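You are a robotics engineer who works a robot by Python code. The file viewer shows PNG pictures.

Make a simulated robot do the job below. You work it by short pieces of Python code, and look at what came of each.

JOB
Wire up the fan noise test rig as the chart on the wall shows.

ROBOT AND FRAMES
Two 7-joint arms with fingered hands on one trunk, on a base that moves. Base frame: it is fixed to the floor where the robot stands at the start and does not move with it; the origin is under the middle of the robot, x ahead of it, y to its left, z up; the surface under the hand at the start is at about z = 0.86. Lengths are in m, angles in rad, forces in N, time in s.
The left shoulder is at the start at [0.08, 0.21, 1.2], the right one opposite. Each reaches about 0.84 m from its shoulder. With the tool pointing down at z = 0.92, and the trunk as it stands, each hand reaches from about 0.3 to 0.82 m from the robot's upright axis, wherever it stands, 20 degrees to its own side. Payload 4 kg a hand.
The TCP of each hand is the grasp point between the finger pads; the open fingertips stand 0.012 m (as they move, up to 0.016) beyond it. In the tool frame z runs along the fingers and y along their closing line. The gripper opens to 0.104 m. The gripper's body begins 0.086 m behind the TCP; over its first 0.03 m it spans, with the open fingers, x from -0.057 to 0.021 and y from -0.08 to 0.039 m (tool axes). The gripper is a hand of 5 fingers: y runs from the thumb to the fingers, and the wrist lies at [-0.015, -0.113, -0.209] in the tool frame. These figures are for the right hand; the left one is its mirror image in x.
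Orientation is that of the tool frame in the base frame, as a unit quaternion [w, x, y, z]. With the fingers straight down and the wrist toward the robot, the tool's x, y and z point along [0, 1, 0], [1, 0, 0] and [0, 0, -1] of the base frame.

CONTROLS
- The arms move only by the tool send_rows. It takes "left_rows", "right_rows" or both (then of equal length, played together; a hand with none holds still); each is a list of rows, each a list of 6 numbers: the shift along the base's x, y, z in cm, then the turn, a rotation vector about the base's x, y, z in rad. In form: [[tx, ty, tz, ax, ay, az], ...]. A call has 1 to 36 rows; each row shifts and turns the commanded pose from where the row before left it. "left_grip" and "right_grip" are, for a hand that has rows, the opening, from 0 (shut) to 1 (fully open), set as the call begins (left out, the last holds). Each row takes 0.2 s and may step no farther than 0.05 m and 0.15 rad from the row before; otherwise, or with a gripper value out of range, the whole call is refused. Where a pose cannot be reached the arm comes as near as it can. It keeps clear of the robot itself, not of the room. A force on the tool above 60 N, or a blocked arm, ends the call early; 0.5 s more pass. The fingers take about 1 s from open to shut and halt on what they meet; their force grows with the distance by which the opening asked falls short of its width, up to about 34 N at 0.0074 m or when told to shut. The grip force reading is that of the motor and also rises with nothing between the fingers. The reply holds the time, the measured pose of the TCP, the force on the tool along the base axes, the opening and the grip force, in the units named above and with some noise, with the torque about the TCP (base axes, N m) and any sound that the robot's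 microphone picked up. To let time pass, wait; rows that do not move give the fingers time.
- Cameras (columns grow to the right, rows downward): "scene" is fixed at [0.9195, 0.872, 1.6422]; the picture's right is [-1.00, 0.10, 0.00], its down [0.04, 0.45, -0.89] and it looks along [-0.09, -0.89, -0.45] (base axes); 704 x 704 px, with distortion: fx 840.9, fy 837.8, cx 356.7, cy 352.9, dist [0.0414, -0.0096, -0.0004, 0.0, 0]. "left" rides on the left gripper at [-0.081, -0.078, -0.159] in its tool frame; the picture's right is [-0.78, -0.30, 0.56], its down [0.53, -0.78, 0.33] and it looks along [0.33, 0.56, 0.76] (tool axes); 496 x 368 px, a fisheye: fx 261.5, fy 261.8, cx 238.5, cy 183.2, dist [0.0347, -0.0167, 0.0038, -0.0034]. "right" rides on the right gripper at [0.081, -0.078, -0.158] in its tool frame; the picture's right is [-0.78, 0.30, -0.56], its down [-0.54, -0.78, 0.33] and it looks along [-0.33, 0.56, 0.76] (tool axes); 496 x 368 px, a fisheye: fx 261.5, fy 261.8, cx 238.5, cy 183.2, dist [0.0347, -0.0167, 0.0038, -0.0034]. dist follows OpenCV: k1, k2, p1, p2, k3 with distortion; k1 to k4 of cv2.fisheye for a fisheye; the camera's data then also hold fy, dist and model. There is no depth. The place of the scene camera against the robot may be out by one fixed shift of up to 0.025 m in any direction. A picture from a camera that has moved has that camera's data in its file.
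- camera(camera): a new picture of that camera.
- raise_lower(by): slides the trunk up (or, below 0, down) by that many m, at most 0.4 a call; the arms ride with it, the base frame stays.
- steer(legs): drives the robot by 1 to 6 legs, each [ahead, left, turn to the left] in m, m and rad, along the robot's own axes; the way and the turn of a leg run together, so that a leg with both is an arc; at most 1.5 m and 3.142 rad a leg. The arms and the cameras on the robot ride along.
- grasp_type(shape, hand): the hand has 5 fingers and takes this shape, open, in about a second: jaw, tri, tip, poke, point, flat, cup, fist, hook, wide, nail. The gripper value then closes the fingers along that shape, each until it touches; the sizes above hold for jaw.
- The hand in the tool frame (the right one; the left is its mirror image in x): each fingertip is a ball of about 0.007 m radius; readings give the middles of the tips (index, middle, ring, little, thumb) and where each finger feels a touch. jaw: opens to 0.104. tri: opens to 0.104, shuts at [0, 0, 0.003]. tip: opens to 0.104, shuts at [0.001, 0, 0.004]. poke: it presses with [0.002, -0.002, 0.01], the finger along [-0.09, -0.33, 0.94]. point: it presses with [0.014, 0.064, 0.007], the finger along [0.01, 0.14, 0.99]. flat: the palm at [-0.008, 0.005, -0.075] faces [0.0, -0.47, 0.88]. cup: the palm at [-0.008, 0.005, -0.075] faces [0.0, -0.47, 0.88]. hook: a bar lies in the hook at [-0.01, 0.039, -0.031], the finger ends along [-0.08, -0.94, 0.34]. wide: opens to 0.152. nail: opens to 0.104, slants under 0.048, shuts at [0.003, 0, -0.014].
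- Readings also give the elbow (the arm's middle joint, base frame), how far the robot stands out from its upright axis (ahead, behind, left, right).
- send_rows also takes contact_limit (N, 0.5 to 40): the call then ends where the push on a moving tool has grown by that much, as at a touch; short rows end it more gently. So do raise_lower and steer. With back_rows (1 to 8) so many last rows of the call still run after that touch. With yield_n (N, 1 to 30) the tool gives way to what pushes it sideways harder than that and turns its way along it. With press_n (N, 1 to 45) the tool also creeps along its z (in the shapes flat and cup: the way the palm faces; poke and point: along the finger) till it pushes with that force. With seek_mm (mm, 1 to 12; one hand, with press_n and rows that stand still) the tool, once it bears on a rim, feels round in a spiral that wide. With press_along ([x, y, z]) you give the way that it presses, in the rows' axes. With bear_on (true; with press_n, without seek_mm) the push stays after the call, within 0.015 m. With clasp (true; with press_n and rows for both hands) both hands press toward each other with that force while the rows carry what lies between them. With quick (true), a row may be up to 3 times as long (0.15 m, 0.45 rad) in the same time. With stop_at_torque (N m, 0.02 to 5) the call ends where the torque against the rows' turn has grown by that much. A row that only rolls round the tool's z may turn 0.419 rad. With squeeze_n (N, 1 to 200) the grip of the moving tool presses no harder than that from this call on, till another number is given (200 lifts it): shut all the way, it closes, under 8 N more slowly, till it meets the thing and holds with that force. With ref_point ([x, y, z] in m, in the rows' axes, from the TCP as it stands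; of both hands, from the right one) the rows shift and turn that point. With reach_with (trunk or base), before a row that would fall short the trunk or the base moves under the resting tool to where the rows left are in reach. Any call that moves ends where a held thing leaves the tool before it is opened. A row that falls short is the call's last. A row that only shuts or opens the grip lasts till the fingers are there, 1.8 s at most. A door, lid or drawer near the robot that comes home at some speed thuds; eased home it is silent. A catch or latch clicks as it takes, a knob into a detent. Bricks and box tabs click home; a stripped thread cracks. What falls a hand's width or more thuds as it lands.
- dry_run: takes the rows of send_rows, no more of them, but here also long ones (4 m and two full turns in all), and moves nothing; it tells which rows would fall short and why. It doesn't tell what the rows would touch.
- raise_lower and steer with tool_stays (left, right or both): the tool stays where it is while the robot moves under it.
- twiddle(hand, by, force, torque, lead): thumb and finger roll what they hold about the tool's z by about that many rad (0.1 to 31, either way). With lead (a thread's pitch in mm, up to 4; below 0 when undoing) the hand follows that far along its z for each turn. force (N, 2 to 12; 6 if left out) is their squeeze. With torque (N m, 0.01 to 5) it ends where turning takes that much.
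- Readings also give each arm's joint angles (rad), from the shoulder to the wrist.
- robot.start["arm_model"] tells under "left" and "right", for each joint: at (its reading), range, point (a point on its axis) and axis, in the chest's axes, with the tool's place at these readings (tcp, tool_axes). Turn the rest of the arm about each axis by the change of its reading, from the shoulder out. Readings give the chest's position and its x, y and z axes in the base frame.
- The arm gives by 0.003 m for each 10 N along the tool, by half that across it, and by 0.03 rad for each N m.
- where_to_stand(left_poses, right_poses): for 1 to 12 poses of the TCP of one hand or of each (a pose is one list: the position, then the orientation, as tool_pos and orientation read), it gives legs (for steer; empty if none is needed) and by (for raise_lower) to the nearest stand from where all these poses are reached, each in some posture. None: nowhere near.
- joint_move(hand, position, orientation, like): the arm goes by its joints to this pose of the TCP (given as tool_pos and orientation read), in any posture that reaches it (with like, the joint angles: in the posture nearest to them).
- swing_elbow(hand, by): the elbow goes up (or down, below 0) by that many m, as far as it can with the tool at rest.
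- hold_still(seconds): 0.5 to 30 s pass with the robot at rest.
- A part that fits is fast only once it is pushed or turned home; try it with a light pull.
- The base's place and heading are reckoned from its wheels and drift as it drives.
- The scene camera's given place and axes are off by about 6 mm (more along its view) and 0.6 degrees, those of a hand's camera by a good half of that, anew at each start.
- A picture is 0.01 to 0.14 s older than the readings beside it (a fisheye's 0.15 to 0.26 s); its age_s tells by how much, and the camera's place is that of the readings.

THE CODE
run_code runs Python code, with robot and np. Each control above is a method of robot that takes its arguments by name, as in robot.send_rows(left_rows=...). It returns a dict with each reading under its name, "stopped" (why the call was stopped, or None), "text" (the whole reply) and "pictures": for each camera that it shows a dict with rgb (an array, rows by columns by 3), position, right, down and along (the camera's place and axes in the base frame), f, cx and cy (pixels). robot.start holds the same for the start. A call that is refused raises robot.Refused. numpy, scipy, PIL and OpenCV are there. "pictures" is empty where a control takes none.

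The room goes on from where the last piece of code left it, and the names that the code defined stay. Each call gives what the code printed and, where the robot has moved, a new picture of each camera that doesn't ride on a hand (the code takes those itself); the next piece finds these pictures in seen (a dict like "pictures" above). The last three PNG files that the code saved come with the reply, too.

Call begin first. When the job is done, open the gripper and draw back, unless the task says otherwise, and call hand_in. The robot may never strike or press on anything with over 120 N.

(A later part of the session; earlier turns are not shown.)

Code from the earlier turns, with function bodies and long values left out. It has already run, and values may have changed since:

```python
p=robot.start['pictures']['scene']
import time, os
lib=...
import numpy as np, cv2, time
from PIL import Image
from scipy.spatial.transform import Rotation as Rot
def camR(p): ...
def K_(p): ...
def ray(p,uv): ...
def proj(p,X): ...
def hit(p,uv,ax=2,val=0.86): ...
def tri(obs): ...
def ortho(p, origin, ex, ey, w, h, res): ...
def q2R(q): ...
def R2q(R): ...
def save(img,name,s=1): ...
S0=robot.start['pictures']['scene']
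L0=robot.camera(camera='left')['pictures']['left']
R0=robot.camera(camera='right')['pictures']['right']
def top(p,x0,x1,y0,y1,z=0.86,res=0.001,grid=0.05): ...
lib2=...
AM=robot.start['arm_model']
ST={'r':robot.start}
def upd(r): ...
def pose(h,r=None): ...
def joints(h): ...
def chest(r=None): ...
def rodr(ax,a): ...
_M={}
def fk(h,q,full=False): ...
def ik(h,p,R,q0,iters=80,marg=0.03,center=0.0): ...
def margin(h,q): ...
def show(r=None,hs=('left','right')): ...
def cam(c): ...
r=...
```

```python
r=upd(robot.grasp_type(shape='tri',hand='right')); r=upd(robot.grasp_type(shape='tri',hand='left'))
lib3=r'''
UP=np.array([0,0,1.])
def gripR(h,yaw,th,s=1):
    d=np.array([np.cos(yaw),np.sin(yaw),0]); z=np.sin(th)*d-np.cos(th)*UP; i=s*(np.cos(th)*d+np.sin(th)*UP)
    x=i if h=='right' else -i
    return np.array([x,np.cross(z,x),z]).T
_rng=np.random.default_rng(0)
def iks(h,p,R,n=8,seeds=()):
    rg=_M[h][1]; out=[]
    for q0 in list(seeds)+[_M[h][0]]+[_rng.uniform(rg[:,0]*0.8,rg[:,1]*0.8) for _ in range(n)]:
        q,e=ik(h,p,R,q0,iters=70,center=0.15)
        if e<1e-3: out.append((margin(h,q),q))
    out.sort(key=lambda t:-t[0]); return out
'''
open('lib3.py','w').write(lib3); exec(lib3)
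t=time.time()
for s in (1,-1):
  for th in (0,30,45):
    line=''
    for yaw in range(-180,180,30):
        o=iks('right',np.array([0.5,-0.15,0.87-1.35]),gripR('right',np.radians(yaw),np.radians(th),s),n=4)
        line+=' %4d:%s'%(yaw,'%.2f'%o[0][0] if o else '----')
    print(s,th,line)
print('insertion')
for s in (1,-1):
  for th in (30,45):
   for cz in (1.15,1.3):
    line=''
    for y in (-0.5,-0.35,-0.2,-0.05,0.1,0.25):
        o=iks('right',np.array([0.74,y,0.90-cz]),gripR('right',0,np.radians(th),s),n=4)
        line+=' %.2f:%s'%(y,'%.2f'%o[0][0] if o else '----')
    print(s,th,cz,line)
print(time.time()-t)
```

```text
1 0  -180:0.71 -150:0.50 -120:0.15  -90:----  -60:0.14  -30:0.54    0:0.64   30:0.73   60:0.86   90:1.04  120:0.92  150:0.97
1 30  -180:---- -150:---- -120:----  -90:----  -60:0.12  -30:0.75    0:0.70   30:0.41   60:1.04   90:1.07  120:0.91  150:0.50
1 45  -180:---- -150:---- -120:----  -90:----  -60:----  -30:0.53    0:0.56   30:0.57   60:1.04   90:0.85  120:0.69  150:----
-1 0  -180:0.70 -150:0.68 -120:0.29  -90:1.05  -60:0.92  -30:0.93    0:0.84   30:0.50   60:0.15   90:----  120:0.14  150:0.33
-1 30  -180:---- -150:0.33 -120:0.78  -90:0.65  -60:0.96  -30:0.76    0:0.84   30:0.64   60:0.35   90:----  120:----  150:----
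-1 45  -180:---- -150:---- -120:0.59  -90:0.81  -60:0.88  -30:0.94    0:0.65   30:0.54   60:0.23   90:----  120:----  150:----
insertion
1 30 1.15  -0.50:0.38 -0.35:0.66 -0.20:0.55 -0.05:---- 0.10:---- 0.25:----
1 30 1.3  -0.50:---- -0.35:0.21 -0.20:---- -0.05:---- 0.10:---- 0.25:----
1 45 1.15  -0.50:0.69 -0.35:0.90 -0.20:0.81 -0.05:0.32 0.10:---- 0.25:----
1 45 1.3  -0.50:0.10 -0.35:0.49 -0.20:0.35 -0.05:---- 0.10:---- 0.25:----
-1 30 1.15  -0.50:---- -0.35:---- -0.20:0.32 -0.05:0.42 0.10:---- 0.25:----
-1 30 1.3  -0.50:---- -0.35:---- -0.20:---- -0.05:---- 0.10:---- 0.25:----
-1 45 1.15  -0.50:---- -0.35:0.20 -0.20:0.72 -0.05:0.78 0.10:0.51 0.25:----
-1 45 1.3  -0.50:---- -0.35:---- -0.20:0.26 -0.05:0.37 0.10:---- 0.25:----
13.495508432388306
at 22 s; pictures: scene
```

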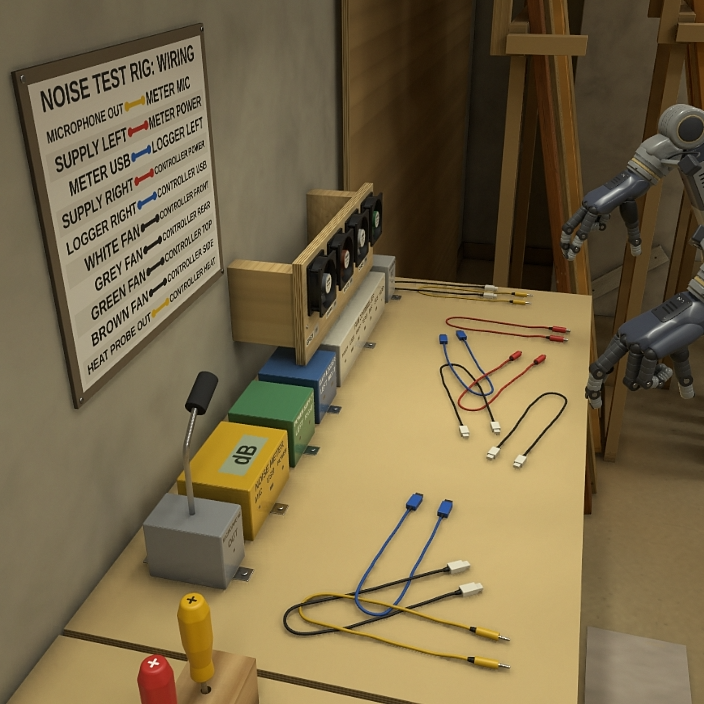

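```python
print(hit(S0,[[610,458],[590,512],[665,388]],2,0.0))
r=upd(robot.raise_lower(by=0.12)); show()
r=upd(robot.steer(legs=[[0,0,np.radians(-19.5)]])); show()
for i in range(4):
    r=upd(robot.hold_still(seconds=0.5)); show()
save(cam('left')['rgb'],'left.png',2); save(cam('right')['rgb'],'right.png',2)
```

```text
[[-0.1847 -1.4511 -0.    ]
 [-0.0136 -1.1677  0.    ]
 [-0.5787 -1.906   0.    ]]
t 23.7 stopped None base [0.003, -0.002, -0.001] chest z 1.3204
  left [0.479, -0.0101, 1.238] [-0.002, 0.707, 0.707, 0.0] F [-0.1, -0.5, 1.0] M [0.0, -0.02, -0.01] op 0.1022 gf 0.0 q [-1.007, 1.175, 0.496, 1.679, -0.915, -1.939, -0.056]
  right [0.3592, -0.4801, 1.2446] [-0.002, 0.707, 0.707, 0.0] F [-0.6, 0.0, -0.1] M [0.05, 0.05, -0.02] op 0.0986 gf 0.0 q [1.424, 1.173, -0.461, 1.747, 1.21, -2.012, -0.126]
t 25.3 stopped None base [0.0015, 0.0015, -0.333] chest z 1.3205
  left [0.4513, -0.1638, 1.2385] [-0.002, 0.814, 0.581, 0.0] F [-0.1, 0.6, 0.8] M [-0.04, 0.03, 0.02] op 0.1022 gf 0.1 q [-1.005, 1.176, 0.496, 1.677, -0.915, -1.941, -0.056]
  right [0.1851, -0.5713, 1.2457] [-0.001, 0.814, 0.581, 0.0] F [0.3, 0.2, 0.8] M [0.02, 0.0, 0.02] op 0.0986 gf 0.0 q [1.424, 1.173, -0.461, 1.747, 1.21, -2.012, -0.126]
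t 25.8 stopped None base [0.0014, 0.0015, -0.331] chest z 1.3197
  left [0.4505, -0.1652, 1.2385] [-0.002, 0.814, 0.581, 0.0] F [0.3, -0.4, -0.9] M [0.01, 0.02, 0.02] op 0.1022 gf 0.1 q [-1.005, 1.176, 0.494, 1.677, -0.915, -1.941, -0.056]
  right [0.1833, -0.5709, 1.2459] [-0.001, 0.814, 0.581, 0.0] F [0.5, -0.2, 0.8] M [0.02, 0.0, 0.02] op 0.0986 gf 0.1 q [1.424, 1.173, -0.461, 1.747, 1.21, -2.012, -0.127]
t 26.3 stopped None base [0.0014, 0.0015, -0.331] chest z 1.3197
  left [0.4504, -0.1653, 1.2385] [-0.002, 0.814, 0.581, 0.0] F [0.3, 1.3, -0.3] M [0.03, 0.0, 0.0] op 0.1022 gf 0.0 q [-1.005, 1.176, 0.494, 1.677, -0.915, -1.941, -0.056]
  right [0.1834, -0.571, 1.2459] [-0.001, 0.814, 0.581, 0.0] F [-0.1, -0.5, 0.2] M [0.0, 0.0, 0.0] op 0.0986 gf 0.0 q [1.424, 1.173, -0.461, 1.747, 1.21, -2.012, -0.127]
t 26.8 stopped None base [0.0015, 0.0015, -0.331] chest z 1.3197
  left [0.4505, -0.1652, 1.2385] [-0.002, 0.814, 0.581, 0.0] F [-1.1, 0.0, 0.0] M [0.02, -0.02, 0.01] op 0.1022 gf 0.0 q [-1.005, 1.176, 0.494, 1.677, -0.915, -1.941, -0.056]
  right [0.1835, -0.5709, 1.2459] [-0.001, 0.814, 0.581, 0.0] F [0.1, -0.2, -0.1] M [0.0, 0.01, 0.0] op 0.0986 gf 0.1 q [1.424, 1.173, -0.461, 1.747, 1.21, -2.012, -0.127]
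t 27.3 stopped None base [0.0015, 0.0015, -0.331] chest z 1.3197
  left [0.4505, -0.1652, 1.2385] [-0.002, 0.814, 0.581, 0.0] F [0.0, -0.8, 0.4] M [0.03, -0.02, -0.01] op 0.1022 gf 0.0 q [-1.005, 1.176, 0.494, 1.677, -0.915, -1.941, -0.056]
  right [0.1836, -0.5709, 1.2459] [-0.001, 0.814, 0.581, 0.0] F [-0.7, -0.6, 0.4] M [-0.02, 0.0, -0.03] op 0.0986 gf 0.0 q [1.424, 1.173, -0.461, 1.747, 1.21, -2.012, -0.127]
at 27 s; pictures: scene, left.png, right.png
```

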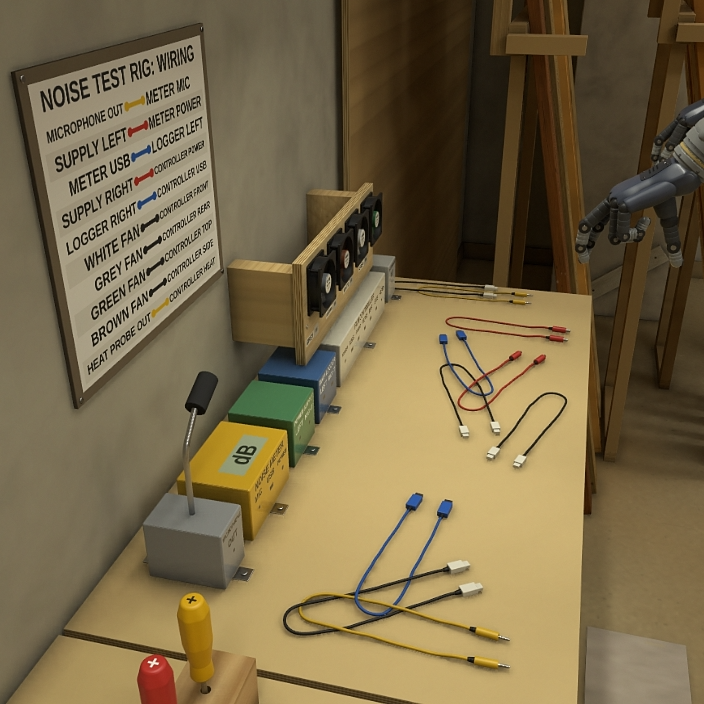

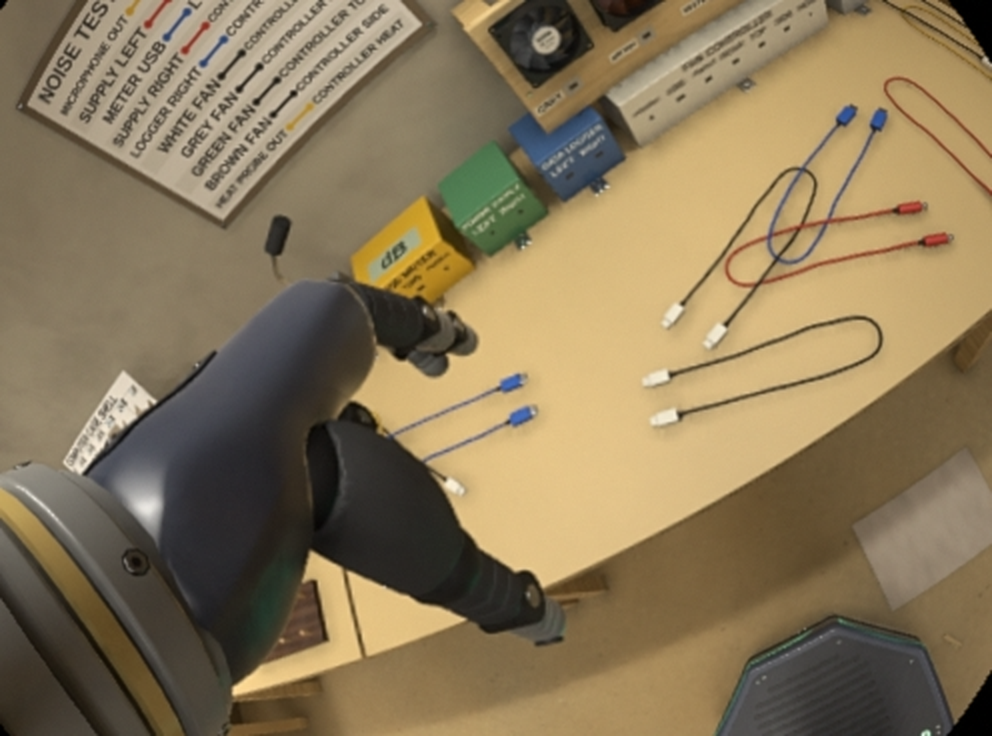

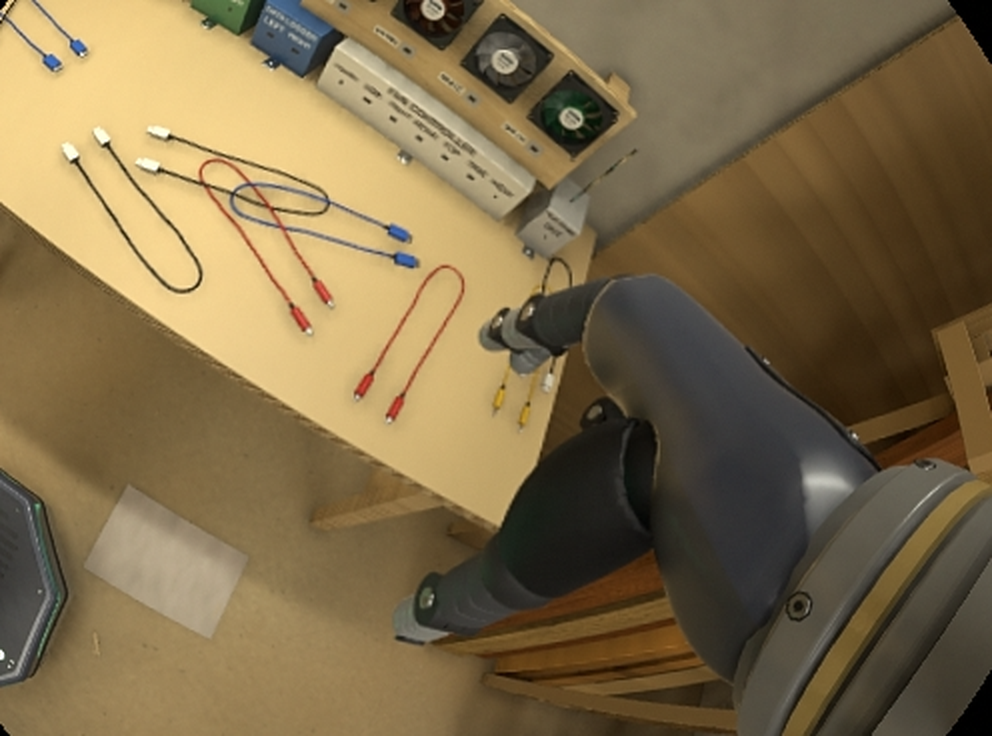

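```python
lib4=r'''
import copy
def Rz(a): return rodr(np.array([0,0,1.]),a)
if 'FR' not in globals(): FR={'phi':-0.335,'t':np.zeros(3)}
def RW(): return Rz(-FR['phi'])
def toW(p): return RW()@np.array(p)+FR['t']
def toB(p): return RW().T@(np.array(p)-FR['t'])
def pose(h,r=None):
    r=r or ST['r']; return toW(r[h+'_tool_pos']),RW()@q2R(r[h+'_orientation'])
def chest(r=None):
    r=r or ST['r']; A=np.array(r['chest axes']).T; U,_,Vt=np.linalg.svd(A); return toW(r['chest position']),RW()@U@Vt
def basew():
    b=ST['r']['robot x, y, heading']; p=toW([b[0],b[1],0]); return np.array([p[0],p[1],b[2]-FR['phi']])
def picW(p):
    q=dict(p); q['position']=toW(p['position'])
    R=RW()@camR(p); U,_,Vt=np.linalg.svd(R); R=U@Vt
    q['right'],q['down'],q['along']=R.T
    return q
def force(h,r=None):
    r=r or ST['r']; return RW()@np.array(r.get(h+'_mean force',r[h+'_contact_force']))
def rv(R): return Rot.from_matrix(R).as_rotvec()
def rm(v): return Rot.from_rotvec(v).as_matrix()
def show(hs=('left','right')):
    r=ST['r']
    if isinstance(hs,str): hs=(hs,)
    print('t',r['time_s'],'stopped',r['stopped'],'base',basew(),'cz',r['chest position'][2], {k:v for k,v in r.items() if 'sound' in k or 'hear' in k or 'micro' in k})
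    for h in hs:
        p,R=pose(h); print(' ',h,p,'z',R[:,2].round(2),'F',force(h).round(1),'op',r[h+'_opening'],'gf',r[h+'_grip_force'],'q',np.round(r[h+'_joint angles'],2))
def extra(r):
    skip=('time_s','left_tool','right_tool','left_ori','right_ori','left_contact','right_contact','left_mean','right_mean','left_moment','right_moment','left_open','right_open','left_grip_f','right_grip_f','left_shape','right_shape','left_fingertips','right_fingertips','left_joint a','right_joint a','left_elbow','right_elbow','trunk travel','robot x','stands out','chest','right joints allow','left joints allow')
    return ' | '.join(l for l in r['text'].split('\n') if not l.startswith(skip))
'''
open('lib4.py','w').write(lib4); exec(lib4)
L1=picW(cam('left')); R1=picW(cam('right')); SW=picW(S0); L0w=picW(L0); R0w=picW(R0)
for h,P in (('left',L1),('right',R1)):
    p,R=pose(h); print(R.T@(P['position']-p), R.T@camR(P))
save(top(L1,0.4,1.15,-0.9,0.55),'a.png'); save(top(R1,0.4,1.15,-0.9,0.55),'b.png'); save(top(SW,0.4,1.15,-0.9,0.55),'c.png')
```

```text
[-0.0816 -0.0799 -0.1592] [[-0.7765  0.5341  0.3342]
 [-0.2959 -0.7775  0.5549]
 [ 0.5563  0.332   0.7618]]
[ 0.0814 -0.0769 -0.1586] [[-0.7754 -0.5357 -0.3345]
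 [ 0.297  -0.7767  0.5555]
 [-0.5574  0.3314  0.7613]]
at 27 s; pictures: a.png, b.png, c.png
```

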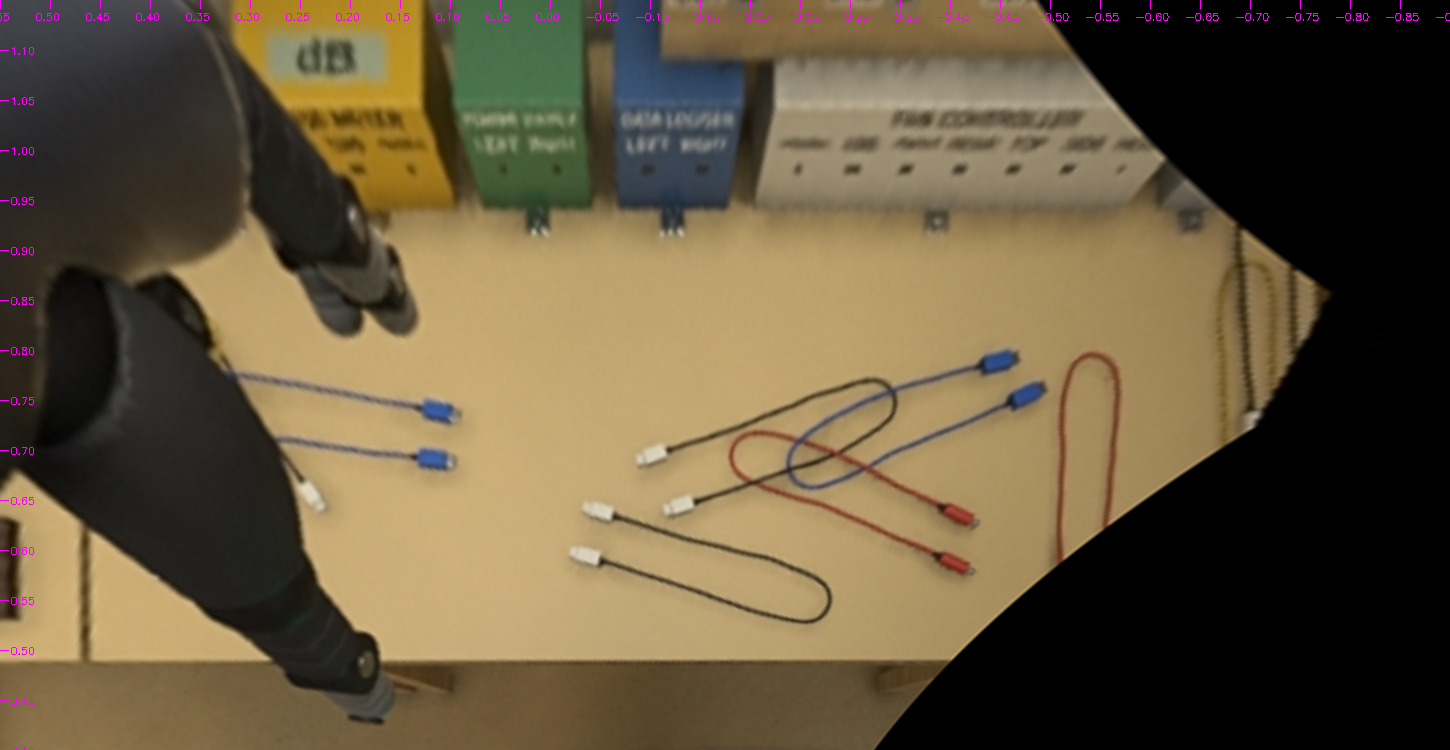

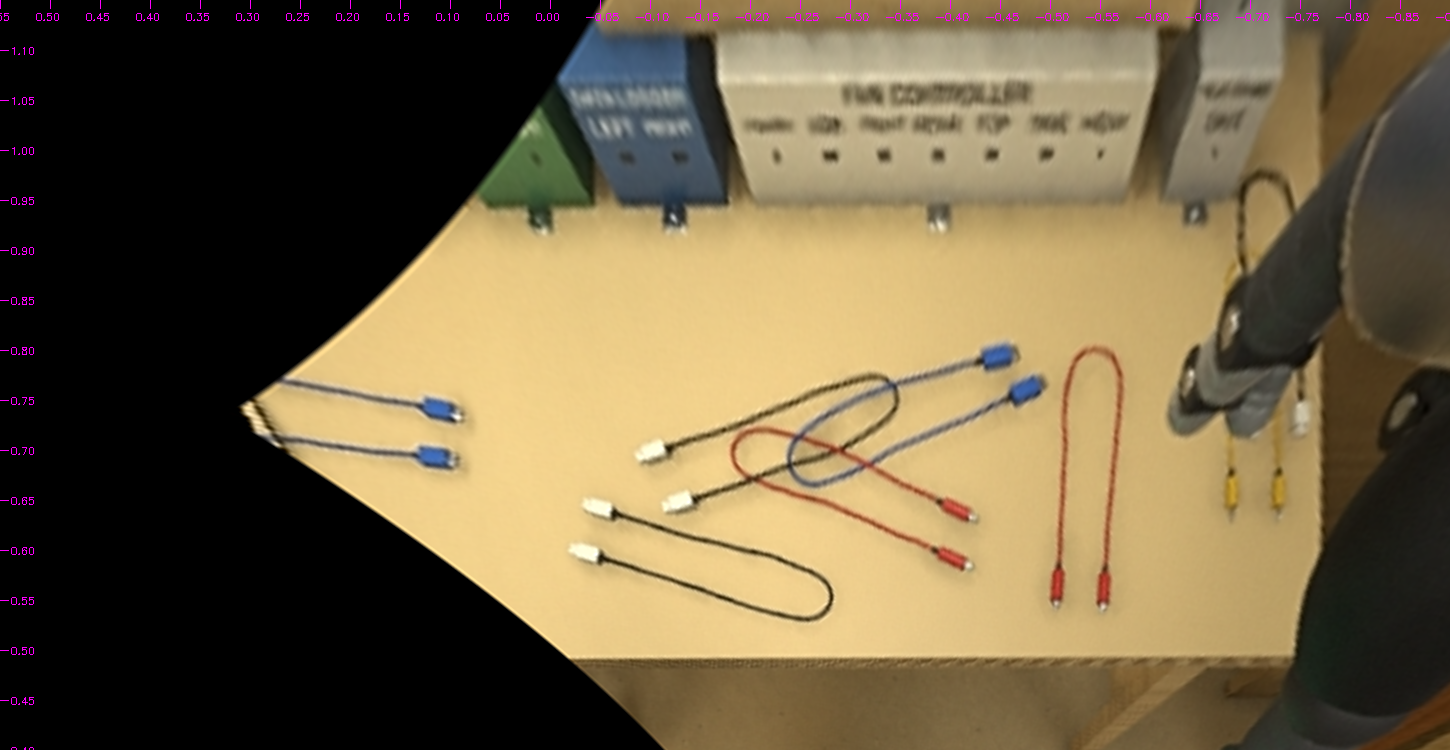

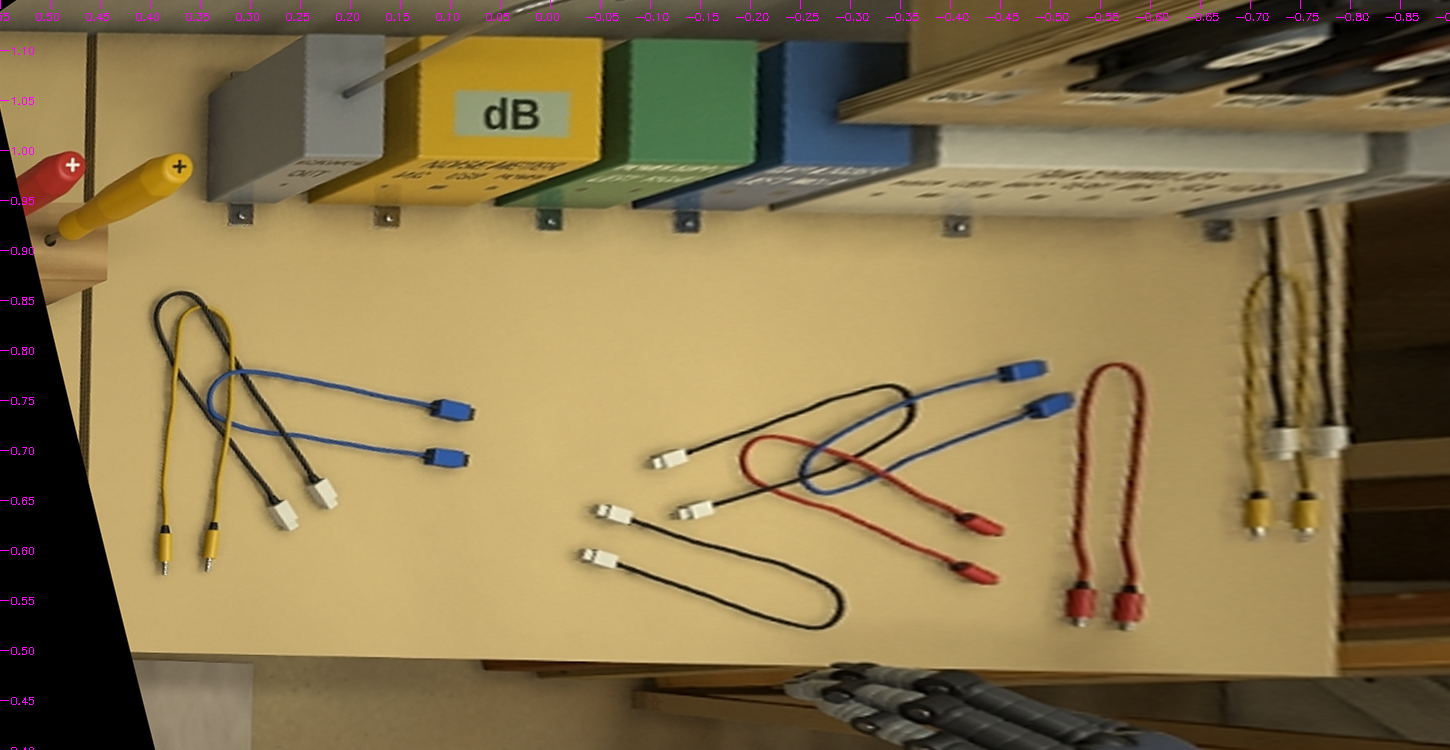

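```python
print('legs',hit(L1,[[300,294],[482,182]],2,0),hit(R1,[[158,260]],2,0))
print('easel',hit(R1,[[243,340],[222,323]],2,0))
# fan board corners
print('board low left',tri([(L1,(549/2,131/2)),(R0w,(497/2,91/2)),(SW,(607/2,729/2))]))
print('grey hub',tri([(L1,(545/2,40/2)),(R0w,(592/2,65/2)),(SW,(657/2,567/2))]))
print('green hub',tri([(R1,(573/2,119/2)),(R0w,(783/2,328/2)),(SW,(754/2,439/2))]))
print('board top right',tri([(R1,(634/2,113/2)),(R0w,(848/2,342/2)),(SW,(745/2,367/2))]))
print('mic',tri([(L1,(279/2,236/2)),(SW,(403/2,786/2))]))
print('probe',hit(R1,[[635/2,151/2],[572/2,200/2]],0,1.0))
print('screwdriver',tri([(L0w,(247/2,194/2)),(SW,(384/2,1200/2))]))
def face(p,y0,y1,z0,z1,x=0.944,res=0.0005,grid=0.05):
    im=ortho(p,[x,y1,z1],[0,-1,0],[0,0,-1],y1-y0,z1-z0,res).copy()
    if grid:
        for y in np.arange(np.ceil(y0/grid)*grid,y1,grid):
            u=int(round((y1-y)/res)); cv2.line(im,(u,0),(u,8),(255,0,255),1); cv2.putText(im,'%.3f'%y,(u-15,20),0,0.35,(255,0,255),1)
        for z in np.arange(np.ceil(z0/grid)*grid,z1,grid):
            v=int(round((z1-z)/res)); cv2.line(im,(0,v),(8,v),(255,0,255),1); cv2.putText(im,'%.3f'%z,(10,v+4),0,0.35,(255,0,255),1)
    return im
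save(np.vstack([face(p,-0.8,0.4,0.82,1.2,res=0.001) for p in (L1,R1,R0w)]),'a.png')
```

```text
legs [[ 0.5606  0.4192  0.    ]
 [ 0.5639 -0.7247  0.    ]] [[ 0.5754 -0.7283  0.    ]]
easel [[ 0.3407 -1.4199  0.    ]
 [ 0.3979 -1.2355  0.    ]]
board low left (array([ 0.9772, -0.1159,  0.9556]), [array([ 0.3, -2.3]), array([-2.4, -0.1]), array([-0.2,  0.2])])
grey hub (array([ 0.9482, -0.1785,  1.0854]), [array([ 2.2, -2.7]), array([-2.7, -2. ]), array([-0.9,  0.8])])
green hub (array([ 0.9383, -0.5359,  1.0915]), [array([0.3, 1.1]), array([-0.4, -1.4]), array([ 0.2, -0.6])])
board top right (array([ 0.9603, -0.5927,  1.1498]), [array([0.6, 2.1]), array([ 0.2, -3. ]), array([0.6, 0.2])])
mic (array([0.9962, 0.2537, 1.097 ]), [array([-0.8, -1.4]), array([1.7, 3.1])])
probe [[ 1.     -0.6447  1.0956]
 [ 1.     -0.6447  0.9536]]
screwdriver (array([0.8849, 0.5533, 1.0463]), [array([-0.1, -0.8]), array([1.2, 1.9])])
at 27 s; pictures: a.png
```

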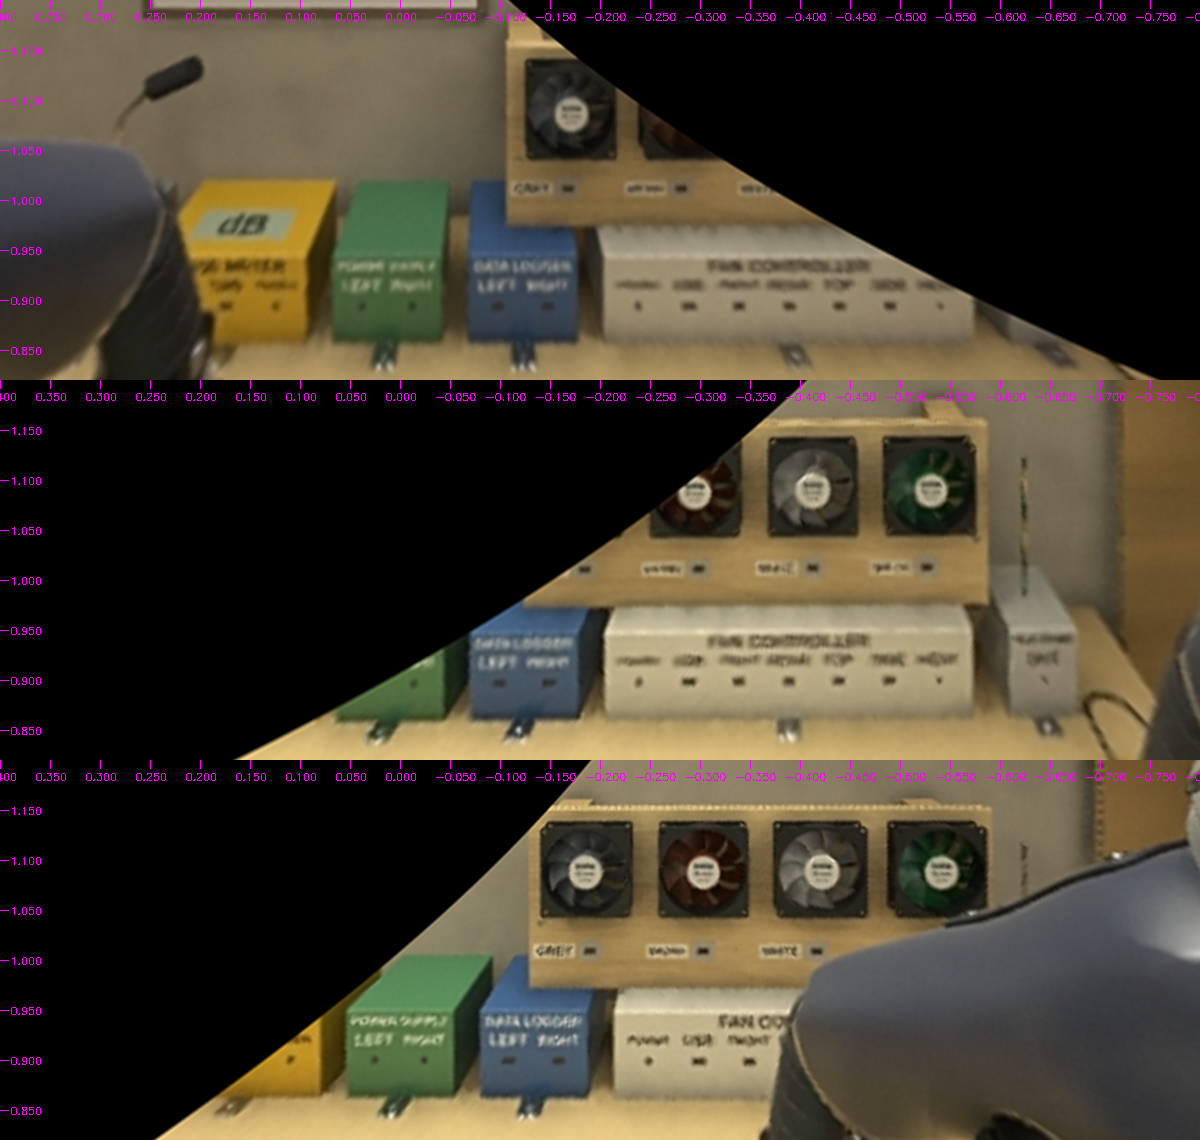

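```python
lib5=r'''
TZ=0.86
BOXES=[((0.49,-0.775,0.0),(1.12,1.6,TZ)),((0.944,-0.68,TZ),(1.12,0.345,0.95)),((0.966,-0.60,0.95),(1.12,-0.11,1.155)),((0.94,-0.585,1.035),(1.0,-0.13,1.14)),
       ((0.975,0.21,0.95),(1.02,0.32,1.13)),((0.98,-0.66,0.95),(1.02,-0.63,1.12)),((0.84,0.5,TZ),(1.1,0.9,1.06)),((1.11,-2,0),(1.3,2,2.5))]
def boxd(P):
    P=np.atleast_2d(P); d=np.full(len(P),9.)
    for lo,hi in BOXES:
        lo=np.array(lo);hi=np.array(hi); v=np.maximum(lo-P,P-hi); o=np.linalg.norm(np.maximum(v,0),axis=1)+np.minimum(v.max(1),0); d=np.minimum(d,o)
    return d
_HS=np.array([[0,0.02,-0.02,0.014],[0,-0.025,-0.02,0.014],[0,0.04,-0.045,0.016],[0,-0.04,-0.05,0.018],[-0.012,0.025,-0.04,0.014],[-0.03,0.02,-0.05,0.014],[-0.045,0.015,-0.06,0.014],
 [0.005,0.025,-0.09,0.018],[-0.04,0.02,-0.095,0.018],[0,-0.045,-0.095,0.022],[-0.015,-0.02,-0.125,0.04],[-0.015,-0.07,-0.155,0.045],[-0.015,-0.113,-0.209,0.052],[0.081,-0.078,-0.158,0.025]])
def handsph(h,p,R):
    S=_HS.copy()
    if h=='left': S[:,0]*=-1
    return p+S[:,:3]@R.T,S[:,3]
def hclear(h,p,R,skip=0):
    P,r=handsph(h,p,R); return (boxd(P)-r)[skip:].min()
def armsph(h,q,ch=None):
    cp,cR=ch or chest(); _,_,ps,_=fk(h,q,True); ps=cp+ps@cR.T
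    P=[ps[1]+(ps[3]-ps[1])*t for t in (0.3,0.55,0.8,1)]+[ps[3]+(ps[5]-ps[3])*t for t in (0.25,0.5,0.75,1)]
    return np.array(P),np.array([.06,.06,.06,.06,.06,.055,.05,.05])
def aclear(h,q,ch=None):
    P,r=armsph(h,q,ch); return (boxd(P)-r).min()
def toC(p,R,ch=None):
    cp,cR=ch or chest(); return cR.T@(p-cp),cR.T@R
def other(h): return 'left' if h=='right' else 'right'
def allsph(h,q=None,ch=None):
    q=joints(h) if q is None else q; cp,cR=ch or chest(); p,R=fk(h,q); A,a=handsph(h,cp+cR@p,cR@R); B,b=armsph(h,q,ch); return np.r_[A,B],np.r_[a,b]
def sphd(S1,S2): return (np.linalg.norm(S1[0][:,None]-S2[0][None],axis=2)-S1[1][:,None]-S2[1][None]).min()
def mkrows(way,step=0.03,astep=0.12):
    rows=[]
    for (p0,R0),(p1,R1) in zip(way[:-1],way[1:]):
        d=np.array(p1)-p0; w=rv(R1@R0.T); n=max(1,int(np.ceil(max(np.linalg.norm(d)/step,np.linalg.norm(w)/astep)-1e-6)))
        rows+=[[float(x) for x in np.r_[RW().T@d/n*100,RW().T@w/n]]]*n
    return rows
def send(h,rows,grip=None,**kw):
    if 'press_along' in kw: kw['press_along']=[float(x) for x in RW().T@np.array(kw['press_along'],float)]
    if 'ref_point' in kw: kw['ref_point']=[float(x) for x in RW().T@np.array(kw['ref_point'],float)]
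    for i in range(0,len(rows),36):
        a={h+'_rows':rows[i:i+36]}
        if grip is not None and i==0: a[h+'_grip']=float(grip)
        r=upd(robot.send_rows(**a,**kw)); e=extra(r)
        if VERB[0] and e: print('   [%s]'%e)
        if r['stopped']: print('   STOP',r['stopped']); break
    return r
VERB=[True]
def dry(h,rows):
    out=robot.dry_run(**{h+'_rows':rows}); return out
def go(h,*way,step=0.03,astep=0.12,grip=None,**kw):
    w=[pose(h)]
    for p,R in way: w.append((np.array(w[-1][0] if p is None else p,float),w[-1][1] if R is None else R))
    r=send(h,mkrows(w,step,astep),grip,**kw)
    p,R=pose(h); e=np.linalg.norm(p-w[-1][0]); a=np.linalg.norm(rv(R@w[-1][1].T))
    if (e>0.005 or a>0.03) and not r['stopped']: print('   SHORT',h,'%.4f %.3f'%(e,a))
    return r
def rel(h,d=(0,0,0),w=(0,0,0),step=0.02,astep=0.1,grip=None,still=0,**kw):
    I=np.eye(3); rows=mkrows([(np.zeros(3),I),(np.array(d,float),rm(np.array(w,float)))],step,astep)+[[0.]*6]*still
    return send(h,rows,grip,**kw)
def grip(h,g,n=1,**kw): return send(h,[[0.]*6]*n,g,**kw)
def jgo(h,p,R,like=None):
    a=dict(hand=h,position=[float(x) for x in toB(p)],orientation=R2q(RW().T@R))
    if like is not None: a['like']=[float(x) for x in like]
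    r=upd(robot.joint_move(**a)); e=extra(r)
    if e: print('   [%s]'%e)
    if r['stopped']: print('   STOP',r['stopped'])
    return r
def drive(x,y,hd=0.0,**kw):
    b=basew(); d=Rz(-b[2])@np.array([x-b[0],y-b[1],0]); t=hd-b[2]
    legs=[[float(d[0]),float(d[1]),0.0]] if np.linalg.norm(d)>0.004 else []
    if abs(t)>0.015: legs.append([0.,0.,float(t)])
    if not legs: return ST['r']
    r=upd(robot.steer(legs=legs,**kw)); e=extra(r)
    if e: print('   [%s]'%e)
    if r['stopped']: print('   STOP',r['stopped'])
    return r
def trunk(z,**kw):
    by=z-ST['r']['chest position'][2]
    if abs(by)<0.005: return ST['r']
    r=upd(robot.raise_lower(by=float(by),**kw))
    if r['stopped']: print('   STOP',r['stopped'])
    return r
CAMT={'left':(np.array([-0.081,-0.078,-0.159]),np.array([[-0.7765,0.5341,0.3342],[-0.2959,-0.7775,0.5549],[0.5563,0.332,0.7618]])),
      'right':(np.array([0.081,-0.078,-0.158]),np.array([[-0.7754,-0.5357,-0.3345],[0.297,-0.7767,0.5555],[-0.5574,0.3314,0.7613]]))}
for h in CAMT:
    U,_,Vt=np.linalg.svd(CAMT[h][1]); CAMT[h]=(CAMT[h][0],U@Vt)
def simtrack(h,way,q0=None,ch=None,n=6):
    # follow straight pose segments with my own IK; least joint margin, clearance, and the last joints
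    q=joints(h) if q0 is None else q0; m=9; c=9
    for (p0,R0),(p1,R1) in zip(way[:-1],way[1:]):
        w=rv(R1@R0.T); k=max(2,int(np.ceil(max(np.linalg.norm(p1-p0)/0.06,np.linalg.norm(w)/0.25))))
        for t in np.linspace(0,1,k+1)[1:]:
            p=p0+(p1-p0)*t; R=rm(w*t)@R0
            q,e=ik(h,*toC(p,R,ch),q,iters=16,center=0.1)
            if e>2e-3: return -1,c,q
            m=min(m,margin(h,q)); c=min(c,hclear(h,p,R),aclear(h,q,ch))
    return m,c,q
def lookposes(h,X,C,minclear=0.03,pix=None,ch=None,q0=None,nroll=24):
    X=np.array(X,float);C=np.array(C,float); out=[]
    pixs=pix or ([(150,100),(215,70),(120,170)] if h=='right' else [(330,100),(265,70),(360,170)])
    fake=dict(model='fisheye',f=261.5,fy=261.8,cx=238.5,cy=183.2,dist=np.array([0.0347,-0.0167,0.0038,-0.0034]),right=np.eye(3)[0],down=np.eye(3)[1],along=np.eye(3)[2])
    d=(X-C)/np.linalg.norm(X-C); q0=joints(h) if q0 is None else q0; O=allsph(other(h))
    for px in pixs:
        v=CAMT[h][1]@ray(fake,px)[0]; ax=np.cross(v,d); R0=rm(ax/np.linalg.norm(ax)*np.arctan2(np.linalg.norm(ax),v@d))
        for a in np.linspace(0,2*np.pi,nroll,endpoint=False):
            R=rm(d*a)@R0; p=C-R@CAMT[h][0]
            c=min(hclear(h,p,R),boxd(p+np.array([[0,0.02,0.01],[0,-0.02,0.01]])@R.T).min())
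            if c<minclear: continue
            q,e=ik(h,*toC(p,R,ch),q0,iters=50,center=0.12)
            if e>1e-3 or margin(h,q)<0.12 or aclear(h,q,ch)<0.03: continue
            if sphd(allsph(h,q,ch),O)<0.025: continue
            out.append((np.linalg.norm(q-q0)-1.5*min(margin(h,q),0.5),p,R,q,c))
    out.sort(key=lambda t:t[0]); return out
def jclear(h,q1,q0=None):
    q0=joints(h) if q0 is None else q0; O=allsph(other(h)); c=9;o=9
    for t in np.linspace(0,1,12)[1:]:
        S=allsph(h,q0+(q1-q0)*t); c=min(c,(boxd(S[0])-S[1]).min()); o=min(o,sphd(S,O))
    return c,o
def look(h,X,C,minclear=0.03,**kw):
    o=lookposes(h,X,C,minclear,**kw)
    for _,p,R,q,c in o[:8]:
        cc,oo=jclear(h,q)
        if cc>min(minclear,0.03)*0.8 and oo>0.015:
            try: jgo(h,p,R,q)
            except robot.Refused as e: print('refused',e); continue
            return snap(h)
    print('no look pose',len(o)); return None
PICS=globals().get('PICS',[])
def snap(h,wait=0.5):
    if wait: upd(robot.hold_still(seconds=wait))
    P=picW(cam(h)); P['hand']=h; P['r']=ST['r']; P['id']=len(PICS); P['FR']=copy.deepcopy(FR); PICS.append(P); return P
def face(p,y0,y1,z0,z1,x=0.944,res=0.0005,grid=0.05):
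    im=ortho(p,[x,y1,z1],[0,-1,0],[0,0,-1],y1-y0,z1-z0,res).copy()
    if grid:
        for y in np.arange(np.ceil(y0/grid)*grid,y1,grid):
            u=int(round((y1-y)/res)); cv2.line(im,(u,0),(u,8),(255,0,255),1); cv2.putText(im,'%.3f'%y,(u-15,20),0,0.35,(255,0,255),1)
        for z in np.arange(np.ceil(z0/grid)*grid,z1,grid):
            v=int(round((z1-z)/res)); cv2.line(im,(0,v),(8,v),(255,0,255),1); cv2.putText(im,'%.3f'%z,(10,v+4),0,0.35,(255,0,255),1)
    return im
'''
open('lib5.py','w').write(lib5); exec(lib5)
grip('left',0.25); grip('right',0.25)
drive(0.17,0.1); show()
print(ST['r']['stands out'])
o=lookposes('left',[0.944,0.2,0.9],[0.74,0.22,0.99]); print(len(o)); print([(round(a[0],2),a[1],a[3].round(2),round(a[4],3)) for a in o[:3]])
o=lookposes('right',[0.944,-0.05,0.9],[0.74,-0.05,0.99]); print(len(o)); print([(round(a[0],2),a[1],a[3].round(2),round(a[4],3)) for a in o[:3]])
```

```text
t 33.7 stopped None base [0.1658 0.0981 0.002 ] cz 1.3203 {}
  left [0.6482 0.0941 1.2382] z [-0.01  0.   -1.  ] F [-0.   0.4 -0.2] op 0.0256 gf 0.0 q [-1.    1.18  0.5   1.68 -0.92 -1.94 -0.06]
  right [ 0.5313 -0.3789  1.245 ] z [-0.01  0.   -1.  ] F [ 1.2  0.5 -0.6] op 0.0258 gf 0.0 q [ 1.42  1.17 -0.46  1.75  1.21 -2.01 -0.13]
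[0.539, 0.27, 0.298, 0.546]
14
[(np.float64(1.31), array([0.9253, 0.2784, 1.0025]), array([-0.35,  0.75,  0.26,  0.82, -0.9 , -0.5 , -0.94]), np.float64(0.03)), (np.float64(1.51), array([0.9292, 0.1964, 1.0295]), array([-0.32,  0.72, -0.11,  0.72, -1.3 , -0.48, -1.  ]), np.float64(0.033)), (np.float64(1.6), array([0.9235, 0.2852, 0.9914]), array([-0.29,  0.66,  0.35,  0.95, -0.23, -0.33, -1.12]), np.float64(0.031))]
12
[(np.float64(1.86), array([ 0.9332, -0.0588,  1.005 ]), array([ 0.39,  0.84, -1.07,  0.95,  0.  , -0.28, -0.58]), np.float64(0.044)), (np.float64(1.87), array([ 0.931 , -0.0822,  1.    ]), array([ 0.41,  0.77, -0.94,  0.95, -0.03, -0.22, -0.43]), np.float64(0.039)), (np.float64(1.88), array([ 0.9328, -0.0348,  1.0042]), array([ 0.36,  0.9 , -1.19,  0.94,  0.04, -0.34, -0.72]), np.float64(0.045))]
at 34 s; pictures: scene
```

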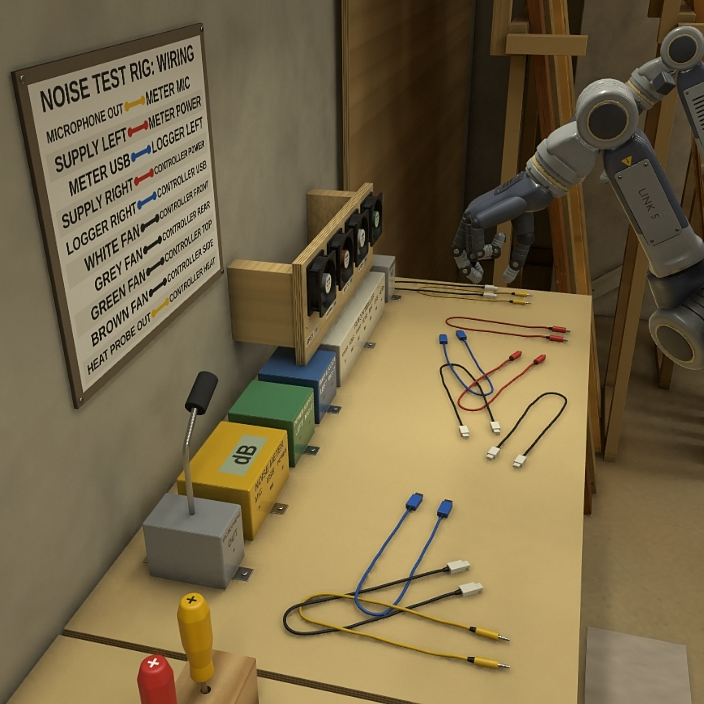

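```python
A=look('left',[0.944,0.24,0.9],[0.72,0.27,1.0],0.05); show()
B=look('right',[0.944,-0.05,0.9],[0.72,-0.08,1.0],0.05); show()
save(np.hstack([A['rgb'],B['rgb']]),'a.png',2)
save(np.vstack([face(A,-0.2,0.4,0.85,0.97,res=0.0004),face(B,-0.4,0.2,0.85,0.97,res=0.0004)]),'b.png')
```

```text
t 36.9 stopped None base [0.1657 0.098  0.002 ] cz 1.319 {}
  left [0.902  0.21   1.0329] z [0.88 0.26 0.4 ] F [ 0.3 -0.2 -0.2] op 0.0256 gf 0.0 q [-0.23  0.54 -0.12  0.97 -1.19 -0.34 -1.42]
  right [ 0.5289 -0.3803  1.2461] z [-0.  0. -1.] F [-0.1  0.1  0.2] op 0.0258 gf 0.0 q [ 1.42  1.18 -0.46  1.74  1.21 -2.01 -0.13]
t 40.3 stopped None base [0.1657 0.098  0.002 ] cz 1.3188 {}
  left [0.9019 0.2106 1.033 ] z [0.88 0.26 0.4 ] F [-0.3  0.5  0.1] op 0.0256 gf 0.1 q [-0.24  0.53 -0.12  0.97 -1.19 -0.34 -1.41]
  right [ 0.9116 -0.0546  1.0145] z [ 0.89 -0.3  -0.34] F [ 0.  -0.1  0.2] op 0.0258 gf 0.0 q [ 0.56  0.88 -1.26  1.09  0.47 -0.26 -1.03]
at 40 s; pictures: scene, a.png, b.png
```

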